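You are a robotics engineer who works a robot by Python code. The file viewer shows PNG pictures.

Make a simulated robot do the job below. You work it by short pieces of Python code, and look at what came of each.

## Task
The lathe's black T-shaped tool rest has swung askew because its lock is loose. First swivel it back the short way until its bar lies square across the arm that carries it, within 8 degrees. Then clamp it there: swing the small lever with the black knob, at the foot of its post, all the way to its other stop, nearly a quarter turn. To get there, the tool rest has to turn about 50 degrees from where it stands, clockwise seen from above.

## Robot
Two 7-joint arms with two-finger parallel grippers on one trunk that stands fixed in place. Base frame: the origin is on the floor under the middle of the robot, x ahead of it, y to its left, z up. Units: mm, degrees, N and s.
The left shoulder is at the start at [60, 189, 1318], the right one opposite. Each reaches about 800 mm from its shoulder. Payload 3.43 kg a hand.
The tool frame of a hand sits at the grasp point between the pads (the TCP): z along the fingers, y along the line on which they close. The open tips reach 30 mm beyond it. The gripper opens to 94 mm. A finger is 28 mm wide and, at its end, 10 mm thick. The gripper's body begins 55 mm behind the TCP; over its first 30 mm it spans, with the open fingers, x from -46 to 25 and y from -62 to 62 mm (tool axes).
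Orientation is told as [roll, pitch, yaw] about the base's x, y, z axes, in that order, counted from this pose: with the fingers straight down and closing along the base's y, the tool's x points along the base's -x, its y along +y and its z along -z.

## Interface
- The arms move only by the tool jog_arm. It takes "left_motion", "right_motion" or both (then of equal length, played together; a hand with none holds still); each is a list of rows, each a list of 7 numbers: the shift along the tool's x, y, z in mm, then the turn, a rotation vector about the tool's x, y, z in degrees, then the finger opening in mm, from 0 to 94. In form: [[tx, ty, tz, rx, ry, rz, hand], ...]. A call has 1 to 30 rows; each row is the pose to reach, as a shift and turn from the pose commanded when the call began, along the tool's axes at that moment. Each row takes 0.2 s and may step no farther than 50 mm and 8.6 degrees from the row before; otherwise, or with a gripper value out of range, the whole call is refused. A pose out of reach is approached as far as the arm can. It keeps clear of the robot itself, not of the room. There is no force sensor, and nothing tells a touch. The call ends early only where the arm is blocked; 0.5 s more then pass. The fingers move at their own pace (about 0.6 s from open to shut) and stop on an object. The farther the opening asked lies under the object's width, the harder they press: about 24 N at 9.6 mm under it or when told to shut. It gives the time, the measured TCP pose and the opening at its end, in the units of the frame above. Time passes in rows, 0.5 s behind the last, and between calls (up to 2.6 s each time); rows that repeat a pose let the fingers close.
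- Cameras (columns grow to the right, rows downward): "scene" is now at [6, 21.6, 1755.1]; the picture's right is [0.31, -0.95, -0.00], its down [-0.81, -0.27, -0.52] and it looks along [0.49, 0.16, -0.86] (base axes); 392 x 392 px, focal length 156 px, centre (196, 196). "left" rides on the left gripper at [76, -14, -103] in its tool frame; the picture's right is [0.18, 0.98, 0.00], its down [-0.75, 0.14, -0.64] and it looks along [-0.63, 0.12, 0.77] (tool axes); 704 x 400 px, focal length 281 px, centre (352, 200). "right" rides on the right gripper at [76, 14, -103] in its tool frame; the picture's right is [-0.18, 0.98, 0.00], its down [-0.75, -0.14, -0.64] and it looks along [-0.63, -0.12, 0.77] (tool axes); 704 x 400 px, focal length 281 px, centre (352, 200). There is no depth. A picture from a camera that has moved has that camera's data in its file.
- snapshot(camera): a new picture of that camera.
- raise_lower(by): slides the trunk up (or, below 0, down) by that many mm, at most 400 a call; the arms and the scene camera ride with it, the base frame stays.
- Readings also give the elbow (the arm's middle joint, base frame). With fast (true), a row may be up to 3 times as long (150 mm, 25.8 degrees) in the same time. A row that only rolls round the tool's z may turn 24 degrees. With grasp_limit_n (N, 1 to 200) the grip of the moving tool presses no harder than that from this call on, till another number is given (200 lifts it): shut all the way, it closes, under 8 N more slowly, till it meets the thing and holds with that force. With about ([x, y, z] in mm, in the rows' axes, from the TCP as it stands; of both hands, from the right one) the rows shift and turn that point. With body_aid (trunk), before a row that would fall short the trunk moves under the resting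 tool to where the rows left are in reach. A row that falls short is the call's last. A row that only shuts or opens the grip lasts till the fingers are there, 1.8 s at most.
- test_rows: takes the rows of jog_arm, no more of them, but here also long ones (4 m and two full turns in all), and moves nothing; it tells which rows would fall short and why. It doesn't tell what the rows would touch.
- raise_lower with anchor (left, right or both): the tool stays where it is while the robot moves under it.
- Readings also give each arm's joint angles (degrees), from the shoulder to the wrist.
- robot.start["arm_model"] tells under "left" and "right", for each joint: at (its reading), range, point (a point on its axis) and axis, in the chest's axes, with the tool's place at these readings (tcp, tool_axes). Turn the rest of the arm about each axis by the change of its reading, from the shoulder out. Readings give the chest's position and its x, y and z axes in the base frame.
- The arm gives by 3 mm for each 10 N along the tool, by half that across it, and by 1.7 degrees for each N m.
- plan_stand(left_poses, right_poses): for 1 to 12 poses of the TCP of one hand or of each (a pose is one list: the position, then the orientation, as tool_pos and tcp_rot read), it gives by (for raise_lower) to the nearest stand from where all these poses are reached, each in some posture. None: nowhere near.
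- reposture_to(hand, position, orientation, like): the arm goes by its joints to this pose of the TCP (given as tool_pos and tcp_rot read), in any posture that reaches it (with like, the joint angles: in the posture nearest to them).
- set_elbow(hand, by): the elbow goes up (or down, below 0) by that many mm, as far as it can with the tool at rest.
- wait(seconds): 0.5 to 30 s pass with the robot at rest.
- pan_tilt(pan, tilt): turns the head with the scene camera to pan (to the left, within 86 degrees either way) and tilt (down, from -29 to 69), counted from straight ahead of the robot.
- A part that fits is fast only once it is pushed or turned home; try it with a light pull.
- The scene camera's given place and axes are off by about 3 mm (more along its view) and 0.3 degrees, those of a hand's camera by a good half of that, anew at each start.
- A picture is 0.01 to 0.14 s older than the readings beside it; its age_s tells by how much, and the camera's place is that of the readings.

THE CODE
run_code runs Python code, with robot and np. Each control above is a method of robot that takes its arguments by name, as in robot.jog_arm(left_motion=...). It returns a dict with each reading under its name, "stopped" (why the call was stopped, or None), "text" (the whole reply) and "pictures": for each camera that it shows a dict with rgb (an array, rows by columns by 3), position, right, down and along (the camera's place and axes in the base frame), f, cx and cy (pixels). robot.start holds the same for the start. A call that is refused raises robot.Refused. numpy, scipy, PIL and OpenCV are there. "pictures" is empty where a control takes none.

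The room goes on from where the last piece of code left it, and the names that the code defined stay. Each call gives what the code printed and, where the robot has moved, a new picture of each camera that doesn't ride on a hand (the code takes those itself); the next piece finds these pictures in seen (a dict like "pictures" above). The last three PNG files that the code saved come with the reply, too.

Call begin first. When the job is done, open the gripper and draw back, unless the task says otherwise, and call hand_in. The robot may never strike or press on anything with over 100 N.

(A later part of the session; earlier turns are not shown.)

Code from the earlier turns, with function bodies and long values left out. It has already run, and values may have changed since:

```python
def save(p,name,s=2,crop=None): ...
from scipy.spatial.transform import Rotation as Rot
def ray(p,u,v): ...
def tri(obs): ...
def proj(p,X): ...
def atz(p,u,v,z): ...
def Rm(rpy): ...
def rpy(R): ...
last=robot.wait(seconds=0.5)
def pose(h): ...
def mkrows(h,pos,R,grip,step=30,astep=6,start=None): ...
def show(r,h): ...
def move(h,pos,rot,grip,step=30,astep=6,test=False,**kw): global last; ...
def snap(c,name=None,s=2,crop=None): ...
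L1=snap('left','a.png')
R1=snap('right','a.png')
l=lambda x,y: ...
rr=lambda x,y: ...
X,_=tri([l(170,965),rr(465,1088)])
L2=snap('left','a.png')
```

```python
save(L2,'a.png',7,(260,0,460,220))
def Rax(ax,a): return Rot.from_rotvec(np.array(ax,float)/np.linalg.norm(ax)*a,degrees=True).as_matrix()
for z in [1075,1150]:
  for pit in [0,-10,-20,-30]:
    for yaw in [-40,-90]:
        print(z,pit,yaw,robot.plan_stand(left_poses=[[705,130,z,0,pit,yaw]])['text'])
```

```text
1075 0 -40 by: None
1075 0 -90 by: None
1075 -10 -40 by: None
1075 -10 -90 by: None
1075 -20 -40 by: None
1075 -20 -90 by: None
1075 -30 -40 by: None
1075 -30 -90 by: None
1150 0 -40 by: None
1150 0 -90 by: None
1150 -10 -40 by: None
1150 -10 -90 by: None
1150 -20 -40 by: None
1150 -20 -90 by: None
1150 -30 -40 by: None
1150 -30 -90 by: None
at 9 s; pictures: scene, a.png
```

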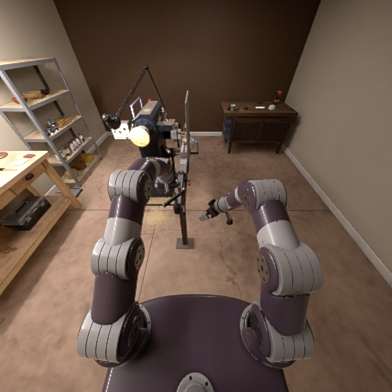

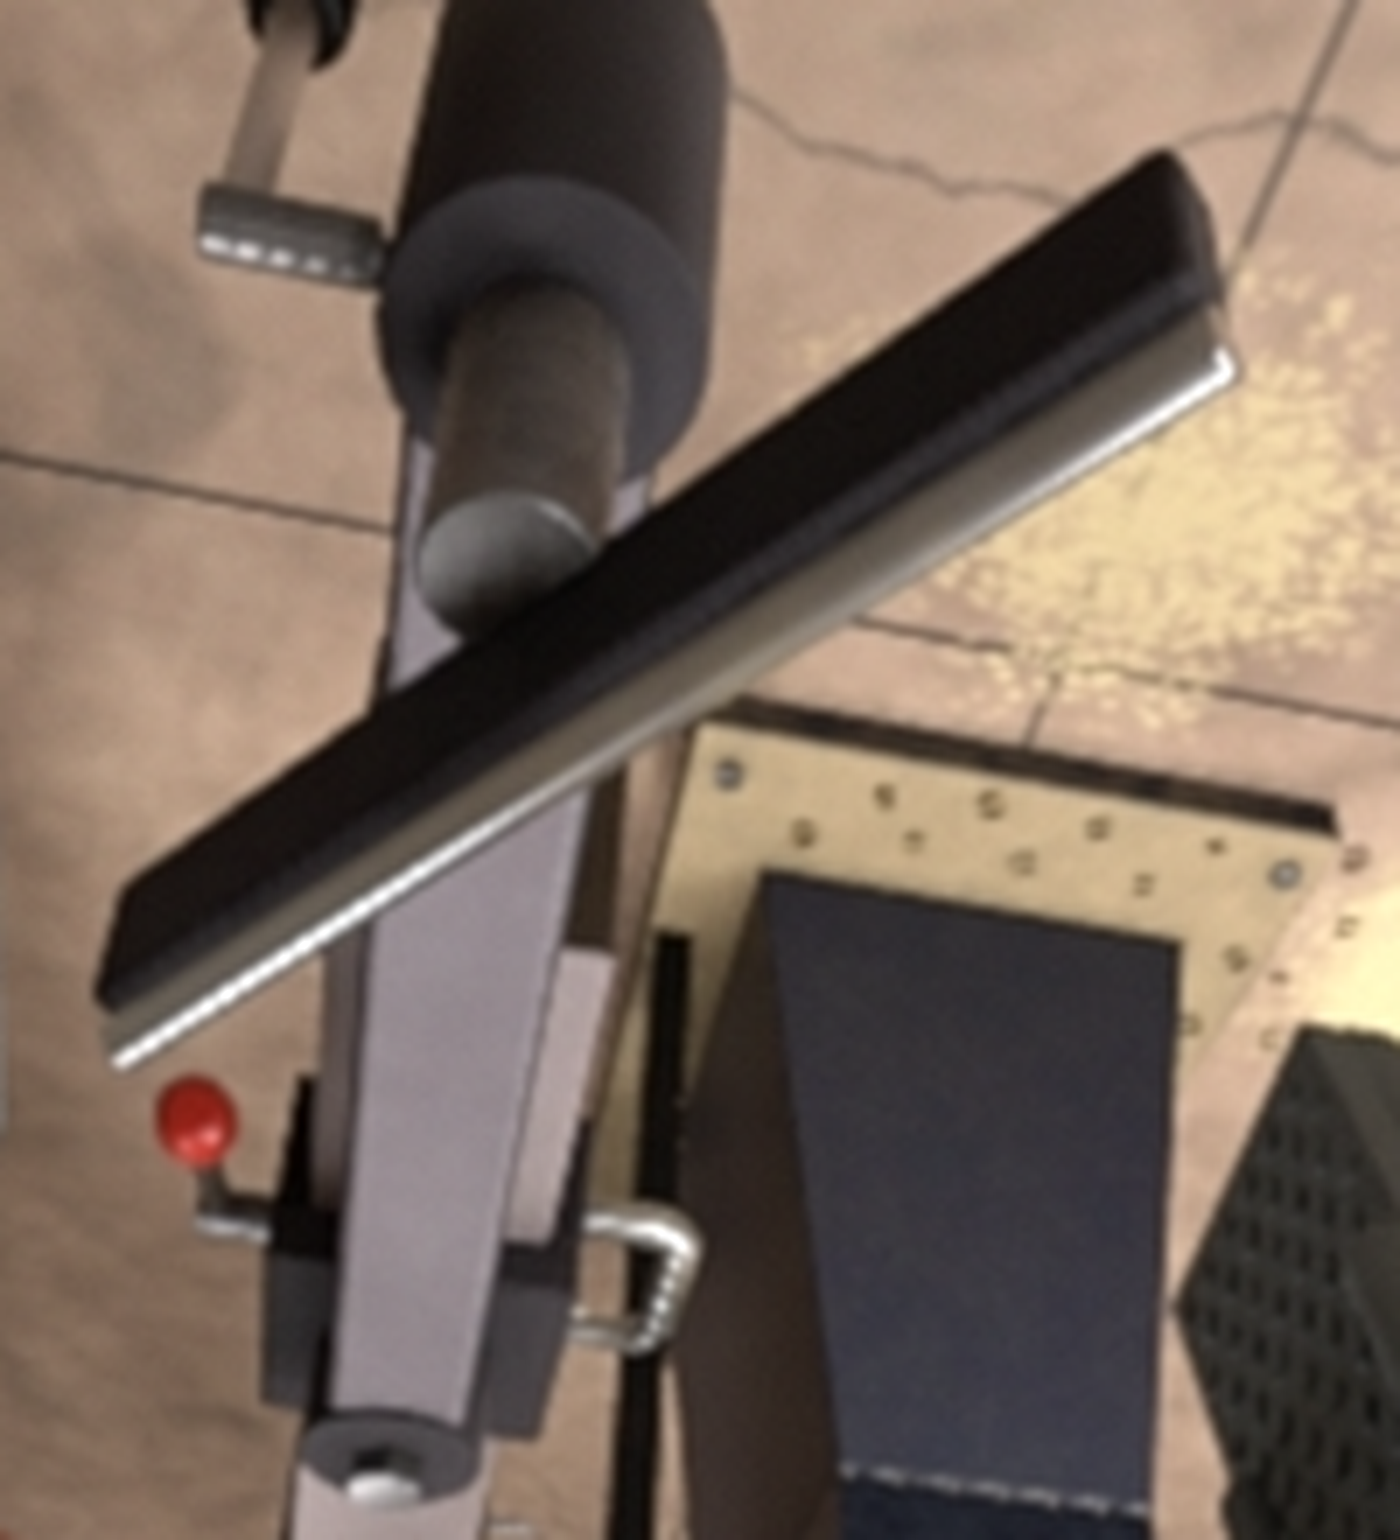

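```python
print(robot.plan_stand(left_poses=[[639.3,140.4,1211.2,0.3,-20,-0.1]]))
from scipy.optimize import least_squares
AM=robot.start['arm_model']
def fk(h,q,chest=None,all_=False):
    m=AM[h]; R=np.eye(3);t=np.zeros(3);pts=[]
    for i in range(7):
        pts.append(R@np.array(m['point'][i])+t)
        Ri=Rax(m['axis'][i],q[i]-m['at'][i]); pi=np.array(m['point'][i])
        t=t+R@(pi-Ri@pi); R=R@Ri
    c=np.array(last['chest position'] if chest is None else chest)
    p=R@np.array(m['tcp'])+t+c; Rt=R@np.array(m['tool_axes']).T
    if all_: return p,Rt,np.array(pts)+c
    return p,Rt
for h in ['left','right']:
    p,R=fk(h,last[h+'_joint angles']);print(p,rpy(R),last[h+'_tool_pos'],last[h+'_tcp_rot'])
def ik(h,pos,R,q0=None,chest=None,margin=2):
    rg=np.array(AM[h]['range']);lo=rg[:,0]+margin;hi=rg[:,1]-margin
    q0=np.clip(last[h+'_joint angles'] if q0 is None else q0,lo+.01,hi-.01)
    def f(q):
        p,Rt=fk(h,q,chest);return np.r_[p-pos,3*Rot.from_matrix(R.T@Rt).as_rotvec(degrees=True),0.003*(q-q0)]
    s=least_squares(f,q0,bounds=(lo,hi));e=f(s.x)
    return s.x,round(float(np.linalg.norm(e[:3])),1),round(float(np.linalg.norm(e[3:6])/3),1)
for cz in [1318,1410]:
 for pit in [0,-15,-30,-45]:
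    for yaw in [-40,-90]:
        print(cz,pit,yaw,ik('left',np.array([705,130,1075]),Rm([0,pit,yaw]),chest=[3,0,cz]))
l2=lambda x,y:(L2,260+x/7,y/7)
for n,o in dict(lever_root=[l(252,425),rr(683,532),l2(238,222)],
   sock_top=[l(455,510),rr(865,660),l2(540,335)],bar_far_top=[l(170,965),rr(465,1088),l2(113,1040)],bar_far_low=[l(175,850),rr(452,950),l2(128,885)],
   bar_near_top=[l(822,672),l2(1222,345)],bar_near_low=[l(800,535),l2(1165,148)]).items():
    print(n,tri(o))
```

```text
{'stopped': None, 'text': 'by: 100.0', 'by': 100.0, 'pictures': {}}
[ 638.1  140.9 1214. ] [  0.3 -20.1  -0.1] [639.3, 140.4, 1211.2] [0.3, -20.0, -0.1]
[ 558.3  -69.  1123. ] [ -0.2 -35.   50.2] [558.6, -69.2, 1119.9] [-0.1, -34.8, 50.1]
1318 0 -40 (array([ -5.2,  83.9, -12.3,  42.8,   0. ,  53. , -34.8]), 21.0, 12.6)
1318 0 -90 (array([ -5.2,  83.9, -12.3,  42.8,   0. ,  53. , -84.8]), 20.9, 12.6)
1318 -15 -40 (array([ -2.4,  86.4, -12.3,  37.9,  11.1,  53. , -42.8]), 6.3, 3.5)
1318 -15 -90 (array([ -0.9,  84.3, -12.3,  43.3,  17.4,  53. , -96.5]), 20.2, 12.4)
1318 -30 -40 (array([  0.7,  76.6,  -2.4,  47.7,  31.3,  38.9, -62.1]), 0.0, 0.0)
1318 -30 -90 (array([   2.9,   84.7,  -12.3,   46. ,   34.7,   53. , -108.4]), 20.9, 14.1)
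1318 -45 -40 (array([  3.7,  59.9,  37.4,  27.2,  58.9,  34.8, -87.8]), 0.0, 0.0)
1318 -45 -90 (array([   5.7,   85.2,  -12.3,   50.3,   51. ,   53. , -119.5]), 22.4, 18.0)
1410 0 -40 (array([ -5.2,  98.6, -12.3,  28.7,   0. ,  53. , -34.8]), 26.2, 12.0)
1410 0 -90 (array([ -5.2,  98.6, -12.3,  28.7,   0. ,  53. , -84.8]), 26.2, 12.0)
1410 -15 -40 (array([ -2.4, 103. , -12.3,  20.7,  11. ,  53. , -42.6]), 11.4, 4.1)
1410 -15 -90 (array([ -0.9,  99.1, -12.3,  29.1,  17.4,  53. , -96.7]), 25.6, 11.9)
1410 -30 -40 (array([  0.7,  93.9,  -5.1,  33.7,  31.8,  38.3, -62.6]), 0.0, 0.0)
1410 -30 -90 (array([   2.9,   99.5,  -12.3,   31.8,   34.6,   53. , -108.6]), 26.7, 13.7)
1410 -45 -40 (array([   3.7,   91.5,   -8.1,   52.6, -104.2,  -30.3,   72.3]), 0.0, 0.0)
1410 -45 -90 (array([   5.8,   99.9,  -12.3,   36.2,   50.9,   53. , -119.9]), 28.6, 17.7)
lever_root (array([701.4,  80.1, 998.1]), [0.7, 0.5, 0.8])
sock_top (array([ 699.1,  124.7, 1014.3]), [1.1, 1.6, 0.9])
bar_far_top (array([ 776.3,   75.7, 1087.4]), [0.9, 1.1, 0.7])
bar_far_low (array([ 772. ,   72.5, 1060.2]), [0.6, 0.5, 0.2])
bar_near_top (array([ 639. ,  192. , 1087.8]), [0.1, 0.1])
bar_near_low (array([ 633.9,  185.8, 1063.7]), [0.1, 0.1])
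at 9 s; pictures: scene
```

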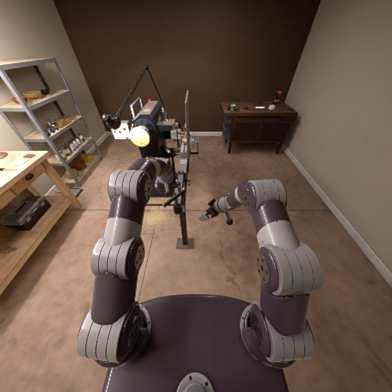

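```python
for a,b in [((374,930),(333,1400)),((582,810),(463,1415))]:
    A=atz(*l2(*a),985);B=atz(*l2(*b),985);print(A,B,np.degrees(np.arctan2(*(B-A)[1::-1])))
print('bolt',tri([l(382,1160),l2(380,1482)]))
POST=np.array([700.,125,0])
def barpose(ang,al=22,be=0,s=55,n=9,z=1079,back=0):
    a,b=np.radians([al,be])
    y=np.array([np.cos(a),0,np.sin(a)]);zz=np.cos(b)*np.array([np.sin(a),0,-np.cos(a)])+np.sin(b)*np.array([0,-1,0])
    R=np.c_[np.cross(y,zz),y,zz];Z=Rax([0,0,1],ang)
    return POST+Z@(np.array([n,s,z])-back*zz),Z@R
for al,be in [(20,0),(25,0),(25,10),(30,10)]:
    q=None
    for ang,back in [(50,80),(50,0),(25,0),(0,0),(0,70)]:
        p,R=barpose(ang,al,be,back=back);q,e1,e2=ik('left',p,R,q);print(al,be,ang,back,p,q,e1,e2)
```

```text
[854.7 106.1 985. ] [1062.2  105.3  985. ] -0.21124682679823437
[810.9 144.9 985. ] [1060.3  145.   985. ] 0.044566830232277664
bolt (array([1140.3,  123.3,  970.9]), [0.8, 0.8])
20 0 50 80 [ 646.1  146.3 1154.2] [-10.1  63.2  -5.9  61.7 -21.8  52.9 -17.9] 0.0 0.0
20 0 50 0 [ 663.7  167.2 1079. ] [ -7.7  74.6  -5.6  52.9 -22.4  49.3 -18.9] 0.0 0.0
20 0 25 0 [ 684.9  178.7 1079. ] [ -4.   74.4  -5.7  53.5 -14.6  41.  -51.3] 0.0 0.0
20 0 0 0 [ 709.  180. 1079.] [ -0.8  80.9  -8.5  43.6  -0.4  44.  -88.9] 0.0 0.0
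20 0 0 70 [ 685.1  180.  1144.8] [ -0.9  65.8  -6.7  59.5  -0.4  41.5 -88.8] 0.0 0.0
25 0 50 80 [ 641.9  141.3 1151.5] [-12.2  60.8  -4.2  66.2 -29.7  49.   -9.7] 0.0 0.0
25 0 50 0 [ 663.7  167.2 1079. ] [ -9.1  72.6  -4.1  56.8 -30.5  45.6 -11. ] 0.0 0.0
25 0 25 0 [ 684.9  178.7 1079. ] [ -4.9  71.   -3.9  60.1 -22.8  32.9 -43.1] 0.0 0.0
25 0 0 0 [ 709.  180. 1079.] [ -0.9  75.3  -5.8  53.4  -0.7  32.2 -88.6] 0.0 0.0
25 0 0 70 [ 679.4  180.  1142.4] [ -0.9  60.5  -4.   68.7  -0.8  29.9 -88.5] 0.0 0.0
25 10 50 80 [ 631.6  150.7 1150.4] [ -9.4  51.    1.1  79.9 -32.6  30.   -6.9] 0.0 0.0
25 10 50 0 [ 663.7  167.2 1079. ] [ -7.   64.9   0.3  68.  -32.6  28.1  -8.7] 0.0 0.0
25 10 25 0 [ 684.9  178.7 1079. ] [ -1.5  66.8  -1.   65.7  -4.6  21.9 -61.9] 0.0 0.0
25 10 0 0 [ 709.  180. 1079.] [   2.8   75.4   -4.1   51.1   19.8   34.8 -109. ] 0.0 0.0
25 10 0 70 [ 679.9  192.2 1141.5] [   4.2   60.5   -1.8   66.    22.    33.  -112.6] 0.0 0.0
30 10 50 80 [ 627.7  146.  1147.2] [-11.6  48.5   5.6  81.  -46.8  28.7   7.5] 0.0 0.0
30 10 50 0 [ 663.7  167.2 1079. ] [ -8.5  62.8   4.   68.8 -46.7  26.8   4.9] 0.0 0.0
30 10 25 0 [ 684.9  178.7 1079. ] [ -2.2  65.   -0.3  70.7 -17.1  13.9 -49.9] 0.0 0.0
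30 10 0 0 [ 709.  180. 1079.] [   2.8   69.5    2.6   55.2   27.1   25.7 -117.3] 0.0 0.0
30 10 0 70 [ 674.5  192.2 1138.7] [   4.4   54.     6.4   69.6   31.3   24.  -122.9] 0.0 0.0
at 9 s; pictures: none, as the robot has not moved
```

```python
p,R=barpose(49.8,20,0,back=80)
move('left',p,R,60,test=True)
r=move('left',p,R,60); print(p,rpy(R))
L3=snap('left','a.png'); R2=snap('right','b.png')
```

```text
every row is in reach
t 11.4 stopped None left [642.7, 148.1, 1154.4] [19.7, 0.1, -39.8] 59.9 J [-10.0, 61.8, -4.9, 62.4, -21.7, 52.6, -17.8] elbow [347.5, 138.6, 1453.7] chest [4.5, 0.1, 1316.7]
[ 646.1  146.5 1154.2] [ 20.    0.  -40.2]
at 11 s; pictures: scene, a.png, b.png
```

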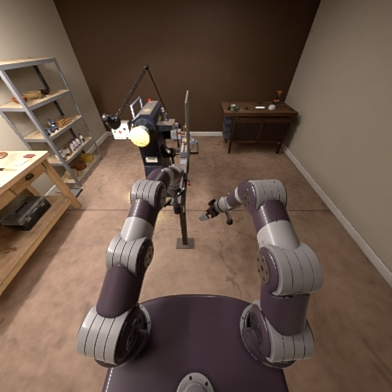

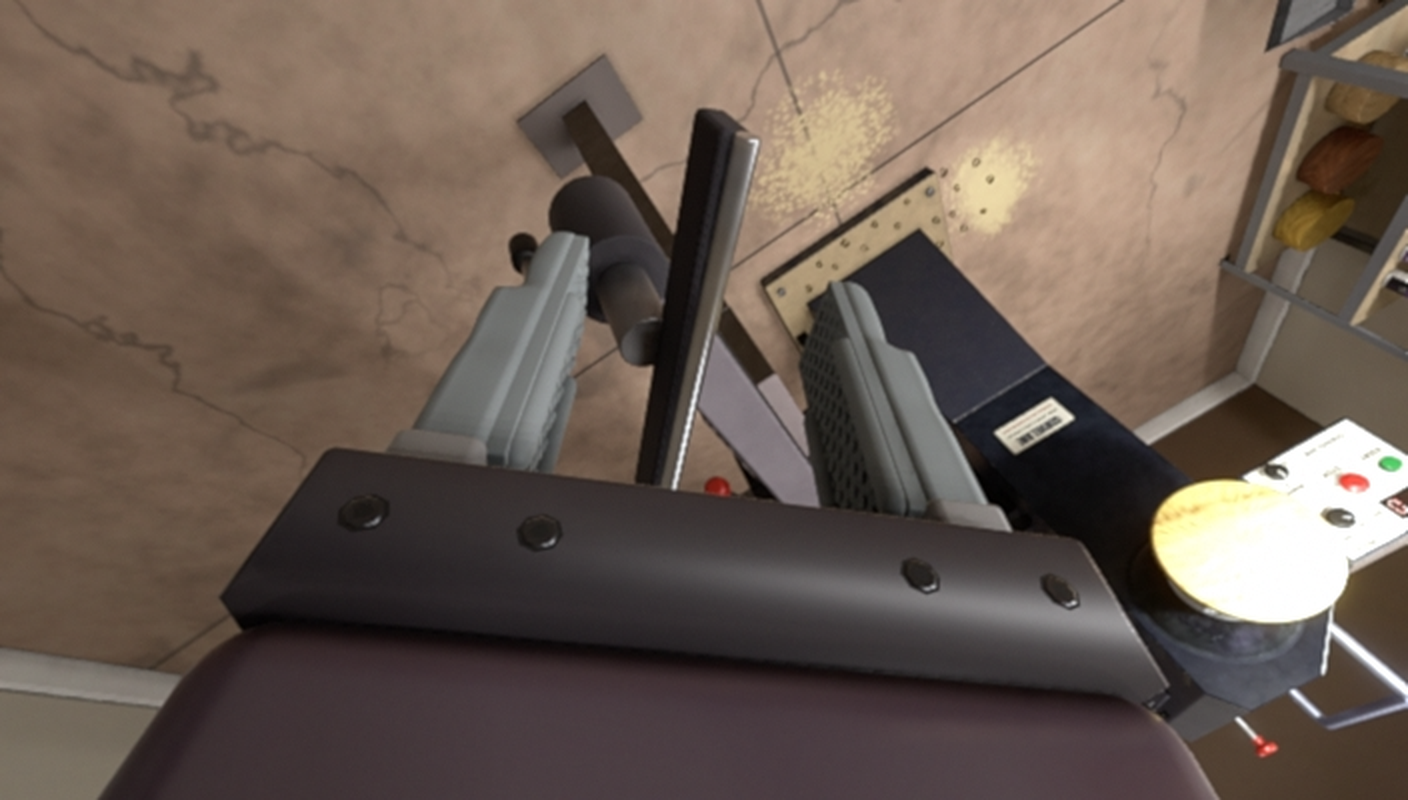

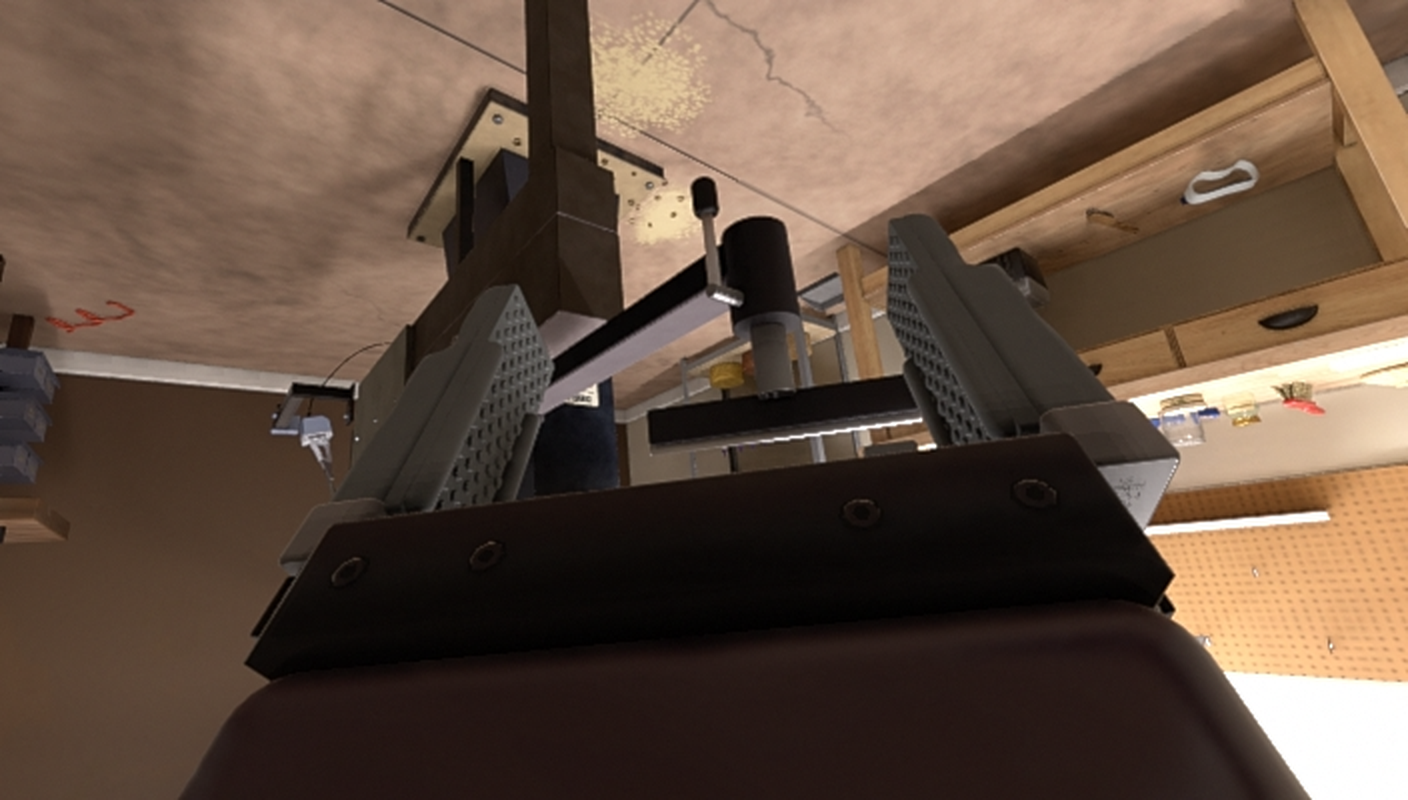

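```python
print(proj(L3,[639,192,1087.8])*2,proj(L3,[633.9,185.8,1063.7])*2,proj(L3,[700,125,1063])*2,proj(L3,[700,80,930])*2)
p,R=barpose(49.8,20,0,back=0)
r=move('left',p,R,60,step=15); print(p,rpy(R))
L4=snap('left','a.png'); R2=snap('right','b.png',4,(280,100,520,260))
```

```text
[749.5 144.3] [697.4 116.6] [649.4 346.1] [526.6 256.5]
t 13.2 stopped None left [666.4, 167.1, 1077.2] [19.9, 0.0, -40.5] 59.9 J [-7.7, 73.8, -4.3, 52.1, -22.2, 49.2, -19.3] elbow [371.6, 147.2, 1383.3] chest [4.6, 0.2, 1316.7]
[ 663.8  167.4 1079. ] [ 20.    0.  -40.2]
at 13 s; pictures: scene, a.png, b.png
```

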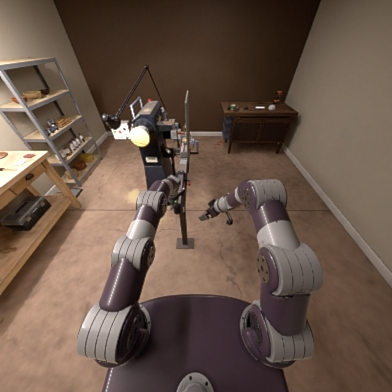

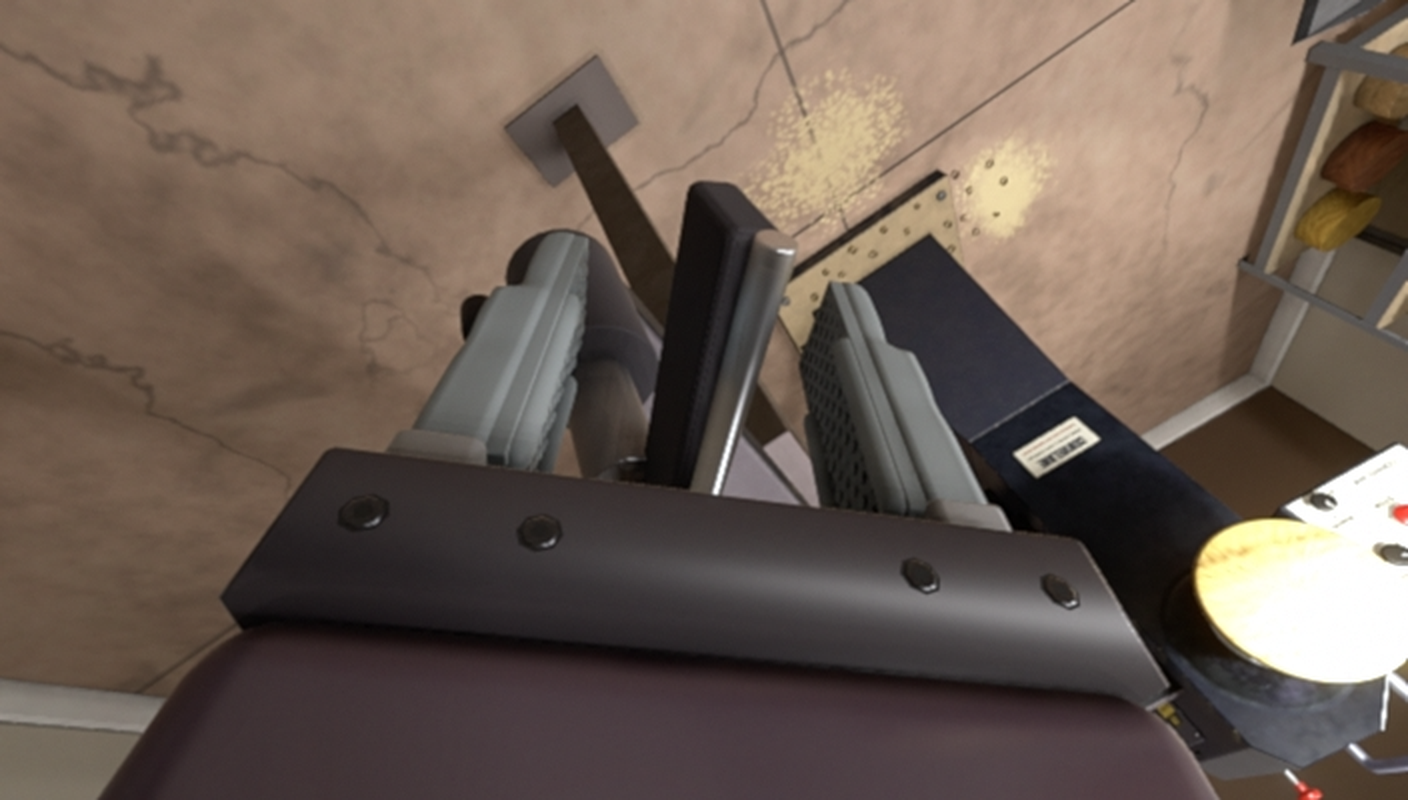

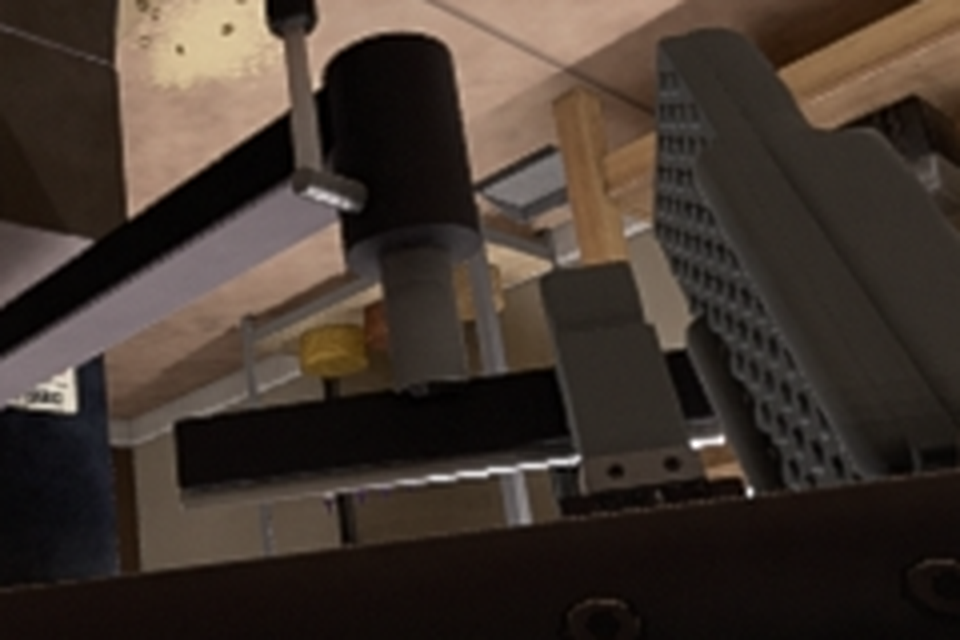

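```python
def grip(h,w,n=3,**kw):
    global last
    last=robot.jog_arm(**{h+'_motion':[[0,0,0,0,0,0,w]]*n},**kw);show(last,h)
grip('left',0,4,grasp_limit_n=15)
def swing(h,center,axis,ang,w,dstep=2.5,**kw):
    global last
    p0,Ra=pose(h);n=int(np.ceil(abs(ang)/dstep));rows=[]
    for k in range(1,n+1):
        Q=Rax(axis,ang*k/n);p=np.array(center)+Q@(p0-center)
        rows.append([*map(float,Ra.T@(p-p0)),*map(float,Rot.from_matrix(Ra.T@Q@Ra).as_rotvec(degrees=True)),w])
    last=robot.jog_arm(**{h+'_motion':rows},**kw);show(last,h);print('aim',p,rpy(Q@Ra))
snap('left','a.png',1.5)
swing('left',POST,[0,0,1],-15,0)
L5=snap('left','b.png',1.5)
```

```text
t 15.3 stopped None left [665.9, 166.5, 1077.2] [19.7, -0.3, -40.1] 23.3 J [-7.6, 74.0, -4.4, 51.8, -21.7, 49.4, -19.5] elbow [371.0, 148.3, 1382.7] chest [3.3, 0.0, 1317.3]
t 17.0 stopped None left [677.0, 175.2, 1076.6] [19.4, -0.4, -55.0] 23.5 J [-5.4, 73.0, -3.9, 53.3, -18.0, 43.7, -37.8] elbow [373.1, 159.9, 1389.7] chest [3.6, -0.4, 1317.3]
aim [ 677.8  173.9 1077.2] [ 19.7  -0.3 -55.1]
at 17 s; pictures: scene, a.png, b.png
```

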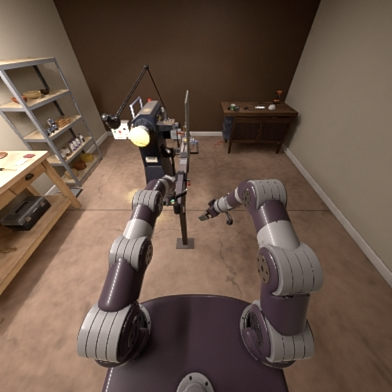

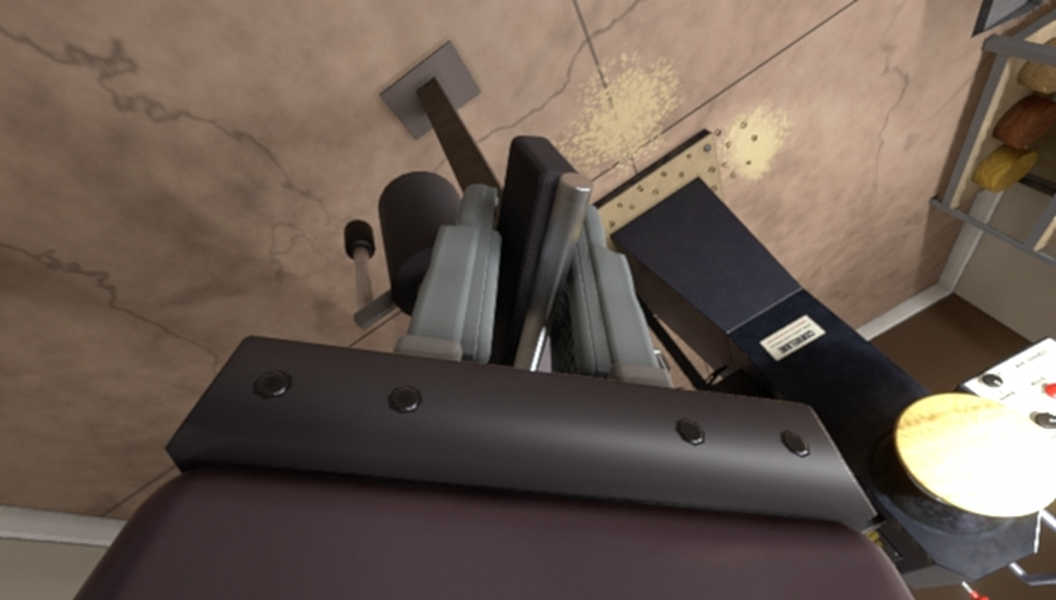

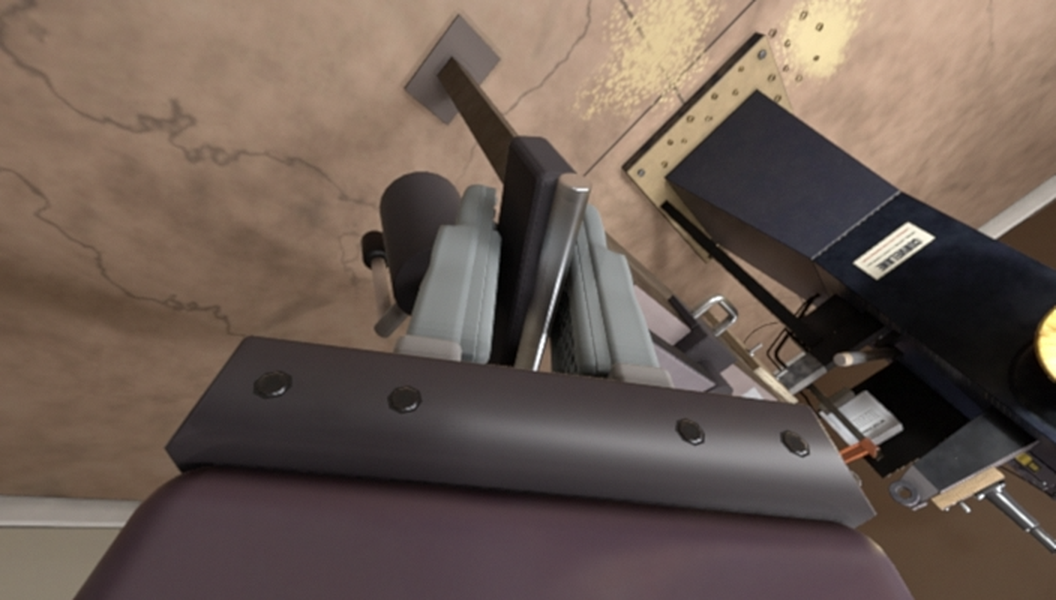

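```python
swing('left',POST,[0,0,1],-35,0)
L6=snap('left','a.png',1.5);R3=snap('right','b.png',4,(260,70,520,260))
```

```text
t 20.1 stopped None left [710.3, 177.9, 1077.2] [19.2, 0.0, -90.1] 22.9 J [-1.1, 80.8, -7.6, 41.6, -0.5, 45.8, -88.7] elbow [378.9, 182.6, 1354.5] chest [3.7, 0.0, 1317.3]
aim [ 710.   179.3 1076.6] [ 19.4  -0.4 -90. ]
at 20 s; pictures: scene, a.png, b.png
```

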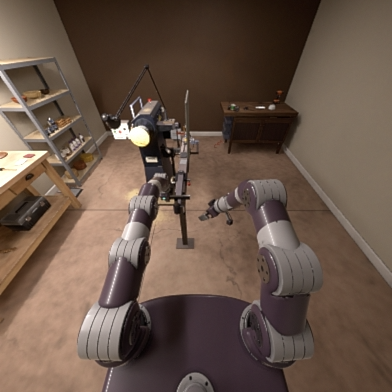

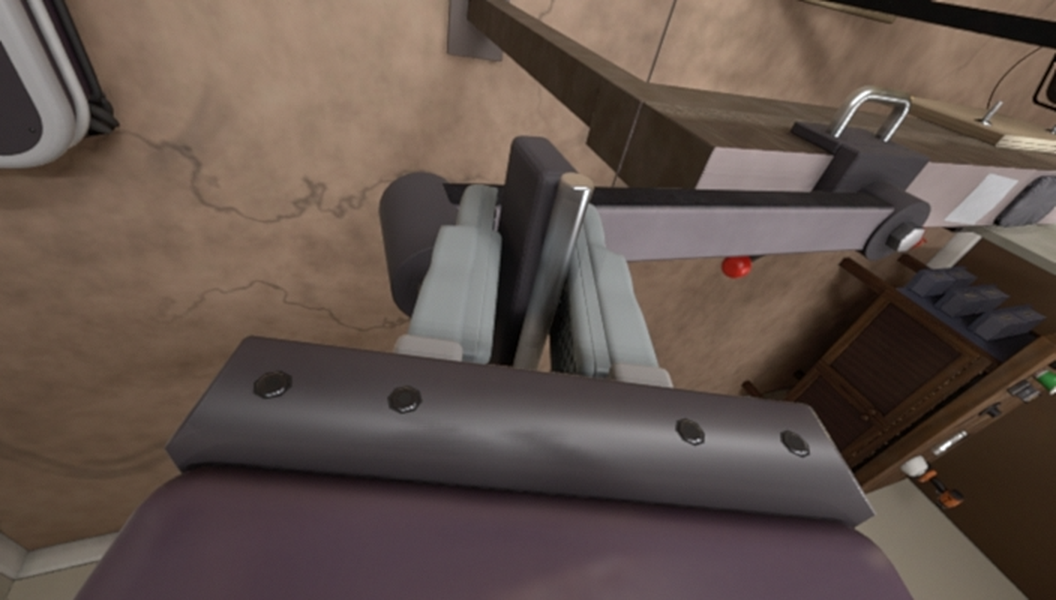

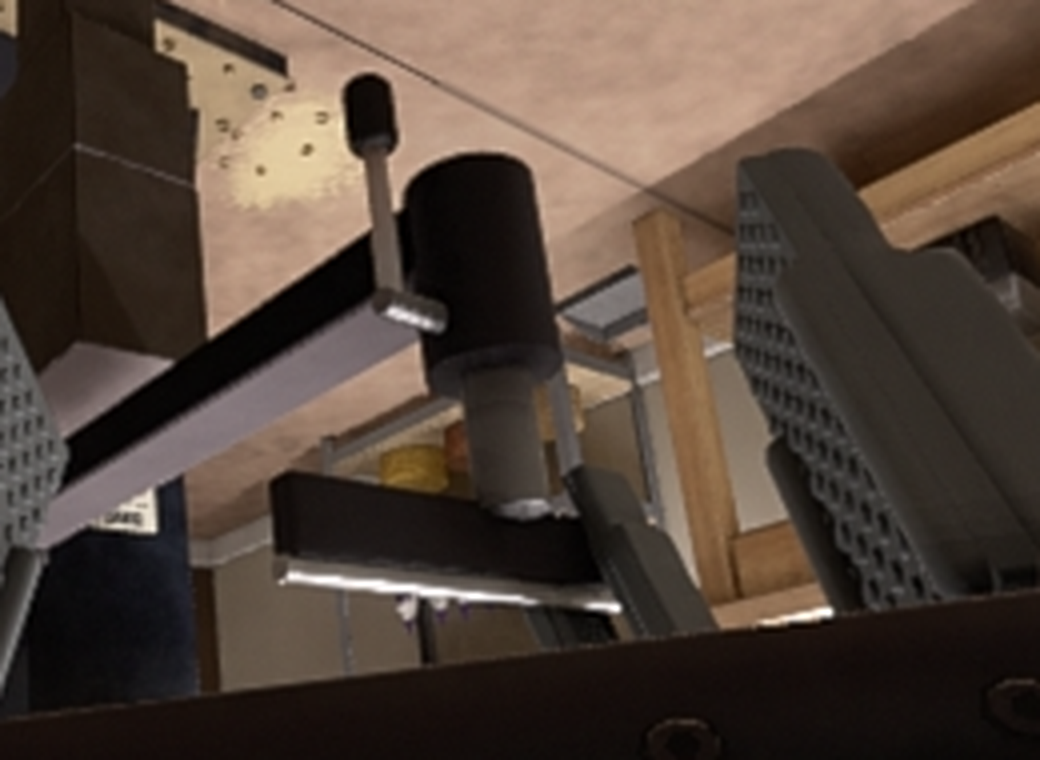

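```python
grip('left',60,4)
p,R=pose('left')
move('left',p-85*R[:,2],R,60,step=15)
move('left',[590,150,1200],[0,-20,0],94)
L7=snap('left','a.png',2)
save(L7,'b.png',7,(260,0,460,200))
```

```text
t 21.3 stopped None left [710.5, 177.5, 1079.7] [19.7, 0.0, -90.7] 59.8 J [-1.0, 80.7, -7.6, 41.7, -0.2, 45.4, -89.5] elbow [378.9, 182.6, 1354.5] chest [2.8, 0.0, 1317.3]
t 22.9 stopped None left [683.1, 178.4, 1160.6] [19.7, 0.0, -90.7] 59.8 J [-1.0, 62.4, -4.6, 59.3, -0.2, 43.0, -89.4] elbow [352.2, 184.2, 1447.3] chest [2.9, 0.3, 1317.3]
t 26.5 stopped None left [588.7, 148.5, 1198.2] [0.2, -20.2, 0.6] 94.0 J [-5.2, 37.0, 4.7, 88.5, -4.4, 29.6, 9.3] elbow [287.6, 167.5, 1539.4] chest [2.6, 0.1, 1317.3]
at 27 s; pictures: scene, a.png, b.png
```

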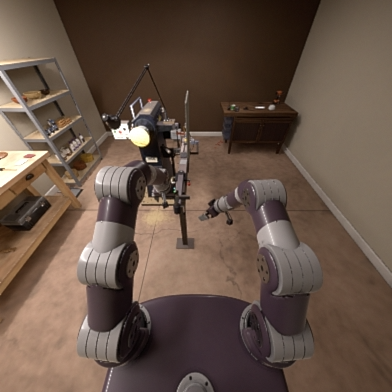

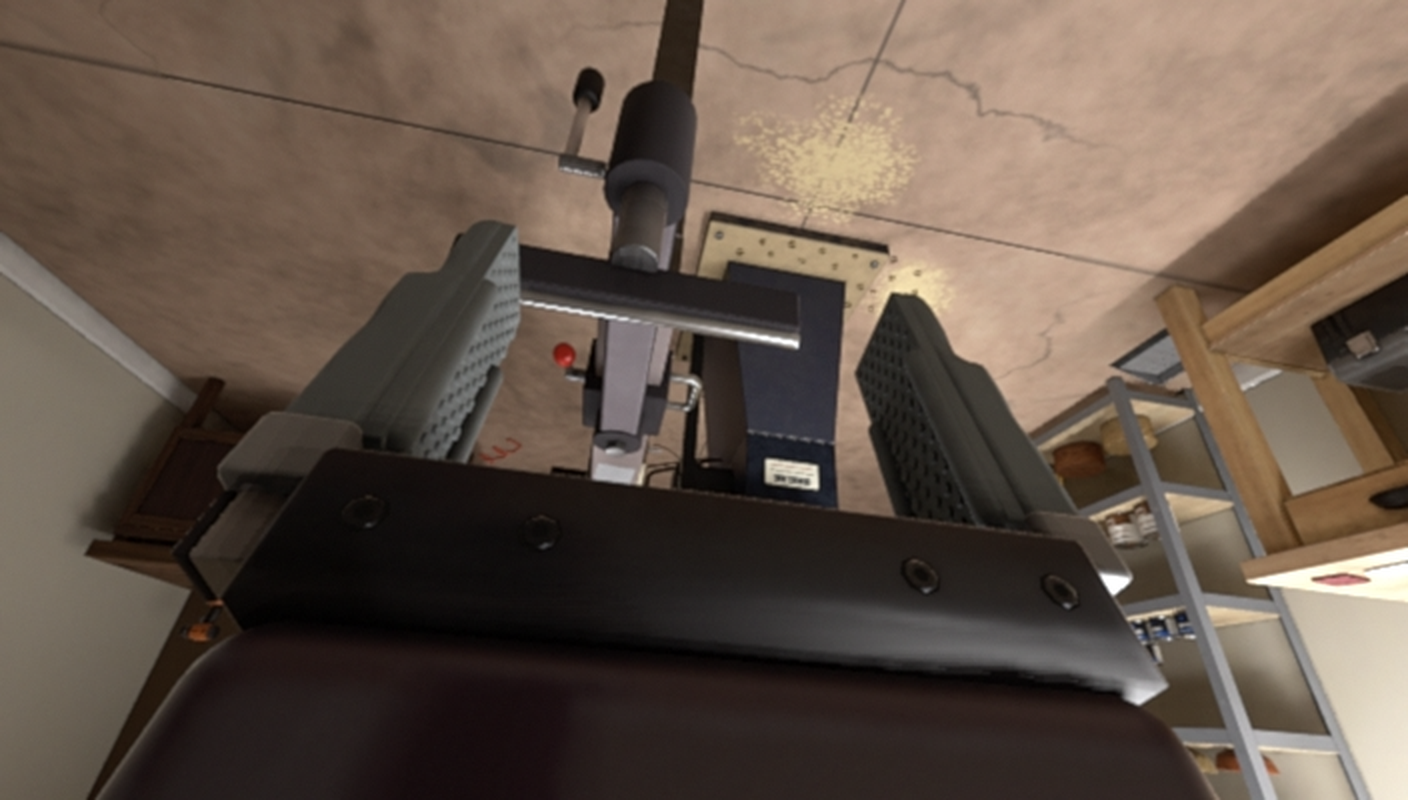

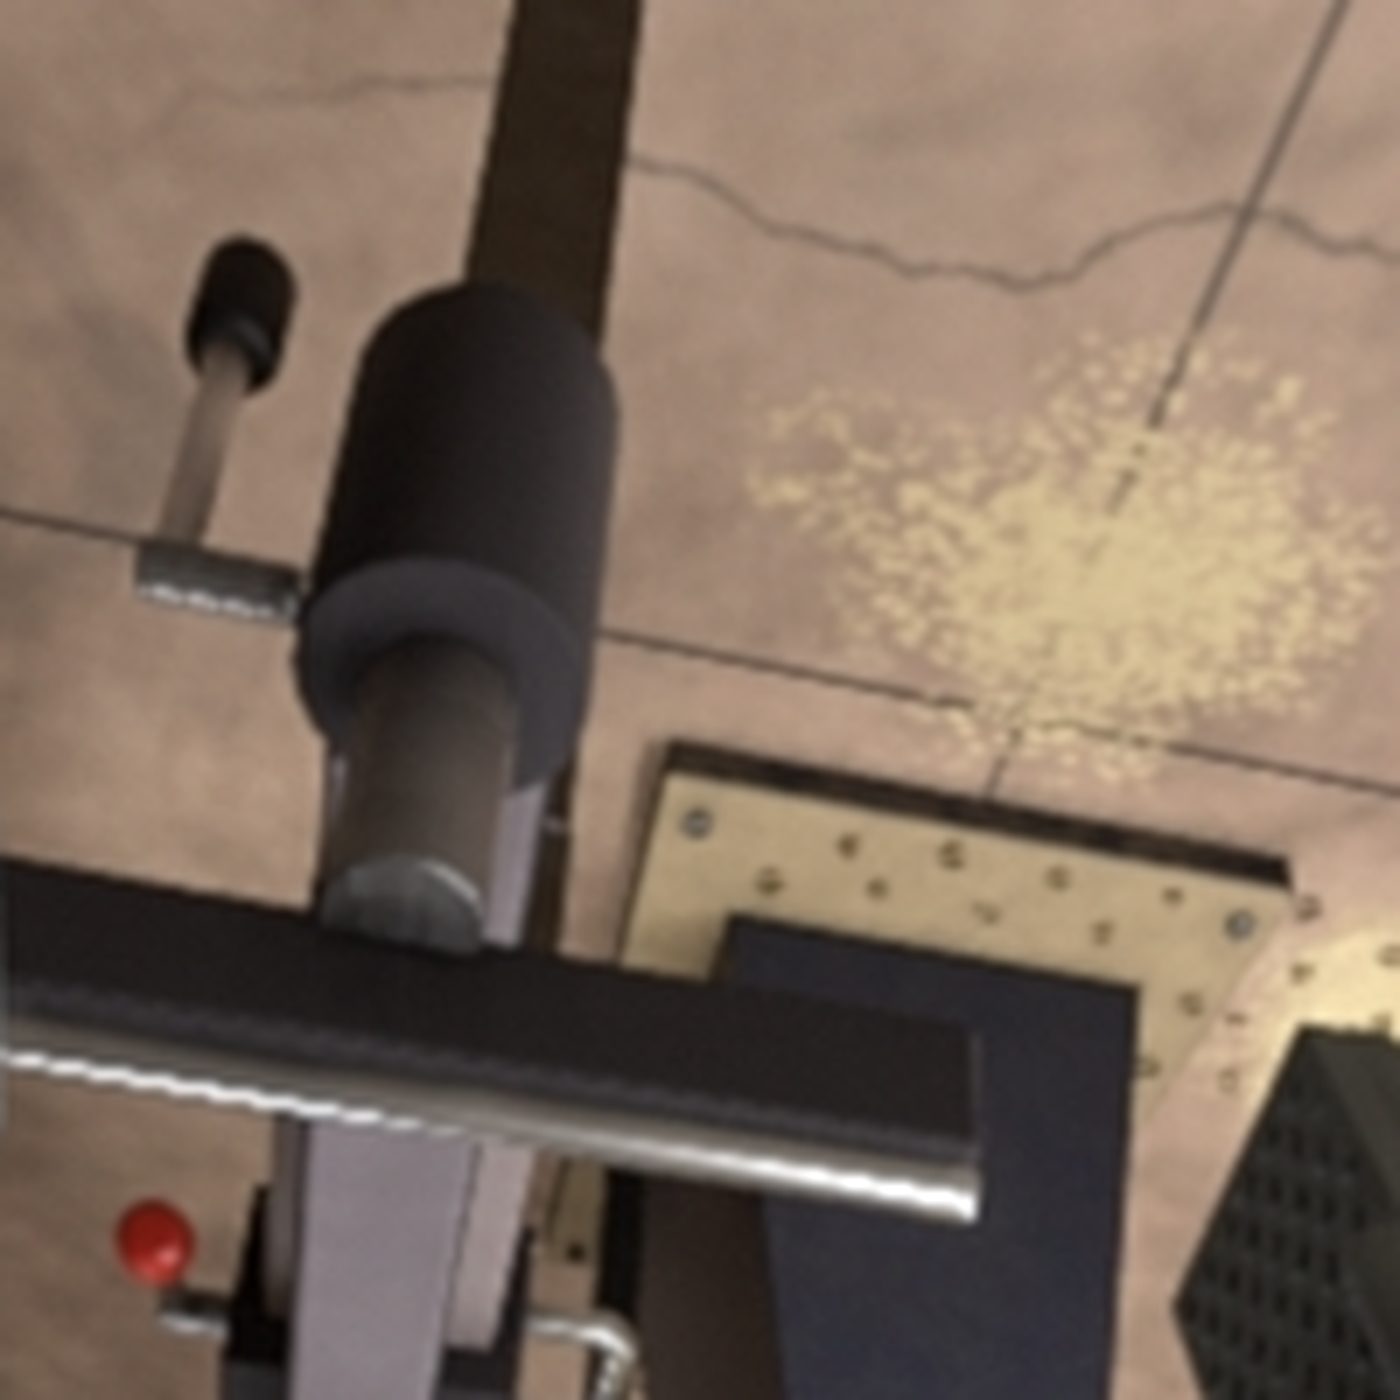

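```python
l7=lambda x,y:(L7,260+x/7,y/7)
A=atz(*l7(10,1055),1090);B=atz(*l7(965,1203),1090);print(A,B,np.degrees(np.arctan2(*(B-A)[1::-1])))
print('knob',tri([l(297,192),rr(648,205),l7(240,315)]))
print('root',tri([l(252,425),rr(683,532),l2(238,222),l7(172,572)]))
PIV=np.array([701.,80,998]);KN=np.array([700.,80,930])
def levpose(th,yaw=50,pit=-90,back=0,frac=1,r=68):
    R=Rm([0,pit,yaw]);Q=Rax([0,1,0],th);Rr=Rax([0,1,0],th*frac)@R
    return PIV+Q@(KN-PIV)*r/68-back*Rr[:,2],Rr
for cz in [1318,1200,1100]:
  for yaw,pit in [(30,-90),(45,-90),(55,-90),(45,-75)]:
    q=None;out=[]
    for th,back in [(0,70),(0,0),(30,0),(60,0),(88,0),(-30,0),(-60,0)]:
        p,R=levpose(th,yaw,pit,back);q,e1,e2=ik('right',p,R,q,chest=[3,0,cz]);out.append((th,e1,e2))
        if th in(0,88) and back==0: out.append(q.round().astype(int).tolist())
    print(cz,yaw,pit,out)
```

```text
[ 714.4   73.9 1090. ] [ 712.5  214.7 1090. ] 90.75688853616448
knob (array([700.9,  80. , 929.5]), [0.5, 0.1, 0.5])
root (array([701.7,  80.3, 998.1]), [0.6, 0.4, 1.0, 0.7])
1318 30 -90 [(0, 1.7, 1.6), (0, 21.5, 5.0), [-19, 128, -12, 18, 162, 40, -167], (30, 19.1, 2.1), (60, 16.5, 4.4), (88, 5.9, 3.0), [-17, 99, -12, 32, 35, 53, -2], (-30, 67.3, 19.2), (-60, 102.1, 33.8)]
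1318 45 -90 [(0, 1.0, 0.5), (0, 28.8, 7.1), [-16, 126, -12, 20, 142, 44, -153], (30, 0.0, 0.0), (60, 0.0, 0.0), (88, 6.0, 3.9), [-13, 99, -12, 37, 55, 53, -20], (-30, 68.3, 20.0), (-60, 98.5, 37.1)]
1318 55 -90 [(0, 10.6, 6.0), (0, 36.8, 9.9), [-13, 125, -12, 20, 129, 47, -145], (30, 6.1, 1.7), (60, 0.0, 0.0), (88, 7.5, 6.8), [-11, 99, -12, 42, 69, 53, -32], (-30, 70.4, 20.5), (-60, 96.8, 35.0)]
1318 45 -75 [(0, 0.0, 0.0), (0, 14.9, 2.9), [-15, 123, -12, 20, 127, 33, -141], (30, 0.0, 0.0), (60, 6.1, 2.1), (88, 22.0, 16.1), [-14, 96, -12, 43, 53, 53, -21], (-30, 50.8, 12.4), (-60, 81.3, 29.3)]
1200 30 -90 [(0, 1.3, 1.6), (0, 1.0, 1.3), [-19, 88, 39, 4, 162, 42, -167], (30, 0.0, 0.0), (60, 0.0, 0.0), (88, 5.1, 3.7), [-17, 79, -12, 51, 35, 53, -2], (-30, 28.3, 8.6), (-60, 68.3, 23.6)]
1200 45 -90 [(0, 3.2, 3.3), (0, 0.0, 0.0), [-14, 96, 25, 7, 136, 48, -147], (30, 0.0, 0.0), (60, 0.0, 0.0), (88, 4.8, 4.3), [-13, 79, -12, 56, 55, 53, -19], (-30, 28.2, 10.6), (-60, 61.2, 28.3)]
1200 55 -90 [(0, 7.0, 7.6), (0, 0.7, 0.2), [-11, 118, -12, 19, 120, 53, -134], (30, 17.1, 5.3), (60, 47.3, 3.9), (88, 6.1, 7.1), [-12, 79, -12, 61, 68, 53, -31], (-30, 30.7, 12.7), (-60, 59.2, 26.7)]
1200 45 -75 [(0, 0.0, 0.0), (0, 0.0, 0.0), [-15, 81, 22, 34, 131, 41, -148], (30, 0.0, 0.0), (60, 0.0, 0.0), (88, 19.1, 17.3), [-14, 78, -12, 59, 53, 53, -19], (-30, 10.4, 2.7), (-60, 45.2, 14.0)]
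1100 30 -90 [(0, 0.5, 0.6), (0, 0.4, 0.6), [-20, 60, 62, 4, 162, 38, -166], (30, 0.0, 0.0), (60, 0.0, 0.0), (88, 9.6, 7.6), [-17, 65, -12, 60, 34, 53, 1], (-30, 2.9, 0.9), (-60, 46.5, 16.2)]
1100 45 -90 [(0, 0.0, 0.0), (0, 0.0, 0.0), [-14, 67, 53, 5, 134, 45, -143], (30, 0.0, 0.0), (60, 0.0, 0.0), (88, 7.8, 7.3), [-14, 66, -12, 64, 53, 53, -14], (-30, 7.1, 2.2), (-60, 44.2, 15.3)]
1100 55 -90 [(0, 4.2, 5.1), (0, 0.0, 0.0), [-11, 75, 41, 4, 118, 52, -130], (30, 0.0, 0.0), (60, 0.0, 0.0), (88, 8.1, 9.3), [-12, 66, -12, 69, 66, 53, -25], (-30, 11.2, 6.4), (-60, 36.8, 20.7)]
1100 45 -75 [(0, 0.0, 0.0), (0, 0.0, 0.0), [-15, 60, 31, 43, 128, 39, -144], (30, 0.0, 0.0), (60, 2.5, 2.2), (88, 21.8, 20.6), [-14, 65, -12, 67, 52, 53, -14], (-30, 0.0, 0.0), (-60, 23.3, 7.3)]
at 27 s; pictures: none, as the robot has not moved
```

```python
o,d=ray(*l7(480,283));print('socket bottom',o+d*(675-o[0])/d[0])
o,d=ray(*l7(245,237));print('knob bottom',o+d*(694-o[0])/d[0])
print('knob dia',np.linalg.norm(L7['position']-KN)*np.degrees(0)+ (KN-L7['position'])@L7['along']*103/7/281)
def levpose(th,pit,back=12,yaw=0,r=69):
    R=Rm([0,pit,yaw]);return PIV+Rax([0,1,0],th)@np.array([-0.5,0,-r])-back*R[:,2],R
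for h in['left','right']:
 for cz in [1318,1250,1180]:
    q=np.array([-14,70,10,50,0,-40,0]) if h=='left' else np.array([-30,70,10,50,-50,-40,50]);print(h,cz)
    for th,pit,back in [(0,-85,80),(0,-85,12),(20,-68,12),(40,-51,12),(60,-34,12),(88,-15,12)]:
        p,R=levpose(th,pit,back);q,e1,e2=ik(h,p,R,q,chest=[3,0,cz]);print('  ',th,q.round(),e1,e2)
```

```text
socket bottom [675.  122.2 948.2]
knob bottom [694.   79.2 918.4]
knob dia 18.249992948652768
left 1318
   0 [-17.  91.  26.  51.  18. -74.  -3.] 0.0 0.0
   0 [-14. 107.  10.  35.  17. -58.  -8.] 0.0 0.0
   20 [-15.  86.  18.  56.  18. -49.  -6.] 0.0 0.0
   40 [-14.  74.  17.  67.  22. -31. -10.] 0.0 0.0
   60 [-13.  74.   1.  77.  52.  -9. -40.] 0.0 0.0
   88 [-12.  76.  -5.  67.  -6.  29.  17.] 0.0 0.0
left 1250
   0 [-17.  74.  32.  65.  17. -77.  -3.] 0.0 0.0
   0 [-14.  86.  21.  51.  16. -63.  -6.] 0.0 0.0
   20 [-15.  70.  24.  67.  18. -49.  -6.] 0.0 0.0
   40 [-14.  61.  21.  75.  23. -29. -12.] 0.0 0.0
   60 [-13.  66.  -4.  87.  72.  -8. -61.] 0.0 0.0
   88 [ -14.   69.  -12.   79.  162.  -29. -151.] 3.1 5.6
left 1180
   0 [-17.  60.  34.  77.  17. -76.  -3.] 0.0 0.0
   0 [-14.  70.  25.  64.  16. -64.  -6.] 0.0 0.0
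   20 [-15.  58.  25.  76.  19. -47.  -7.] 0.0 0.0
   40 [-14.  50.  19.  83.  27. -25. -16.] 0.0 0.0
   60 [ -13.   58.   -6.   92.  118.   -8. -107.] 0.0 0.0
   88 [ -15.   60.  -12.   80.  162.  -36. -151.] 3.7 7.2
right 1318
   0 [-37. 109.   3.  39.  43. -62. -19.] 0.0 0.0
   0 [-31. 126. -12.  20.  44. -43. -31.] 18.5 4.5
   20 [-33. 108.  -8.  42.  52. -40. -31.] 0.0 0.0
   40 [-32.  94.  -8.  58.  67. -27. -43.] 0.0 0.0
   60 [ -30.   90.  -11.   59.  127.  -21. -103.] 0.0 0.0
   88 [ -29.   90.  -12.   46.  162.  -42. -138.] 4.6 5.5
right 1250
   0 [-37.  89.  13.  56.  41. -67. -15.] 0.0 0.0
   0 [-33. 108.  -2.  33.  43. -51. -27.] 0.0 0.0
   20 [-33.  87.   4.  56.  49. -42. -26.] 0.0 0.0
   40 [-32.  78.  -0.  66.  68. -27. -44.] 0.0 0.0
   60 [ -30.   77.   -8.   66.  131.  -22. -107.] 0.0 0.0
   88 [ -30.   80.  -12.   53.  162.  -45. -139.] 4.0 6.0
right 1180
   0 [-37.  73.  16.  68.  41. -68. -14.] 0.0 0.0
   0 [-33.  86.   7.  51.  40. -56. -22.] 0.0 0.0
   20 [-33.  73.   8.  66.  49. -42. -27.] 0.0 0.0
   40 [-32.  67.   1.  73.  75. -25. -51.] 0.0 0.0
   60 [ -30.   67.   -7.   70.  139.  -26. -116.] 0.0 0.0
   88 [ -30.   73.  -12.   54.  162.  -51. -140.] 4.2 7.1
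at 27 s; pictures: none, as the robot has not moved
```

```python
move('right',[610,-100,1060],[0,-42,68],94,test=True)
move('right',[610,-100,1060],[0,-42,68],94)
move('left',[540,100,1080],[0,-60,0],60,test=True)
move('left',[540,100,1080],[0,-60,0],60)
p,R=levpose(0,-88,back=100)
move('left',p,R,36,test=True)
move('left',p,R,36);print(p)
L8=snap('left','a.png');R4=snap('right','b.png')
```

```text
every row is in reach
t 27.9 stopped None right [610.5, -99.3, 1060.0] [0.0, -41.9, 67.7] 94.1 J [4.3, 55.9, 25.6, 57.7, 62.7, 45.8, -119.9] elbow [356.4, -210.3, 1396.3] chest [3.3, 0.0, 1317.3]
every row is in reach
t 30.1 stopped None left [540.4, 100.7, 1080.3] [0.6, -59.8, -0.3] 59.9 J [-16.4, 3.4, 93.9, 56.5, -154.5, 35.3, 167.0] elbow [215.0, 143.5, 1412.4] chest [3.7, -0.2, 1307.9]
left hand would fall short: row 5, 6 (row 5: joint 4, 6, 7 at its end (1 is at the shoulder); short by 15.0 mm and 3.0 degrees; another posture of the arm reaches the last pose; with body_aid the robot looks for a place from which the rows are in reach)
t 32.4 stopped None left [586.3, 86.4, 968.4] [0.0, -80.6, -0.3] 35.7 J [-17.4, 56.2, 91.0, 7.3, -159.7, 56.3, 171.3] elbow [240.9, 131.0, 1231.9] chest [4.0, -0.0, 1296.4]
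[600.6  80.  932.5]
at 32 s; pictures: scene, a.png, b.png
```

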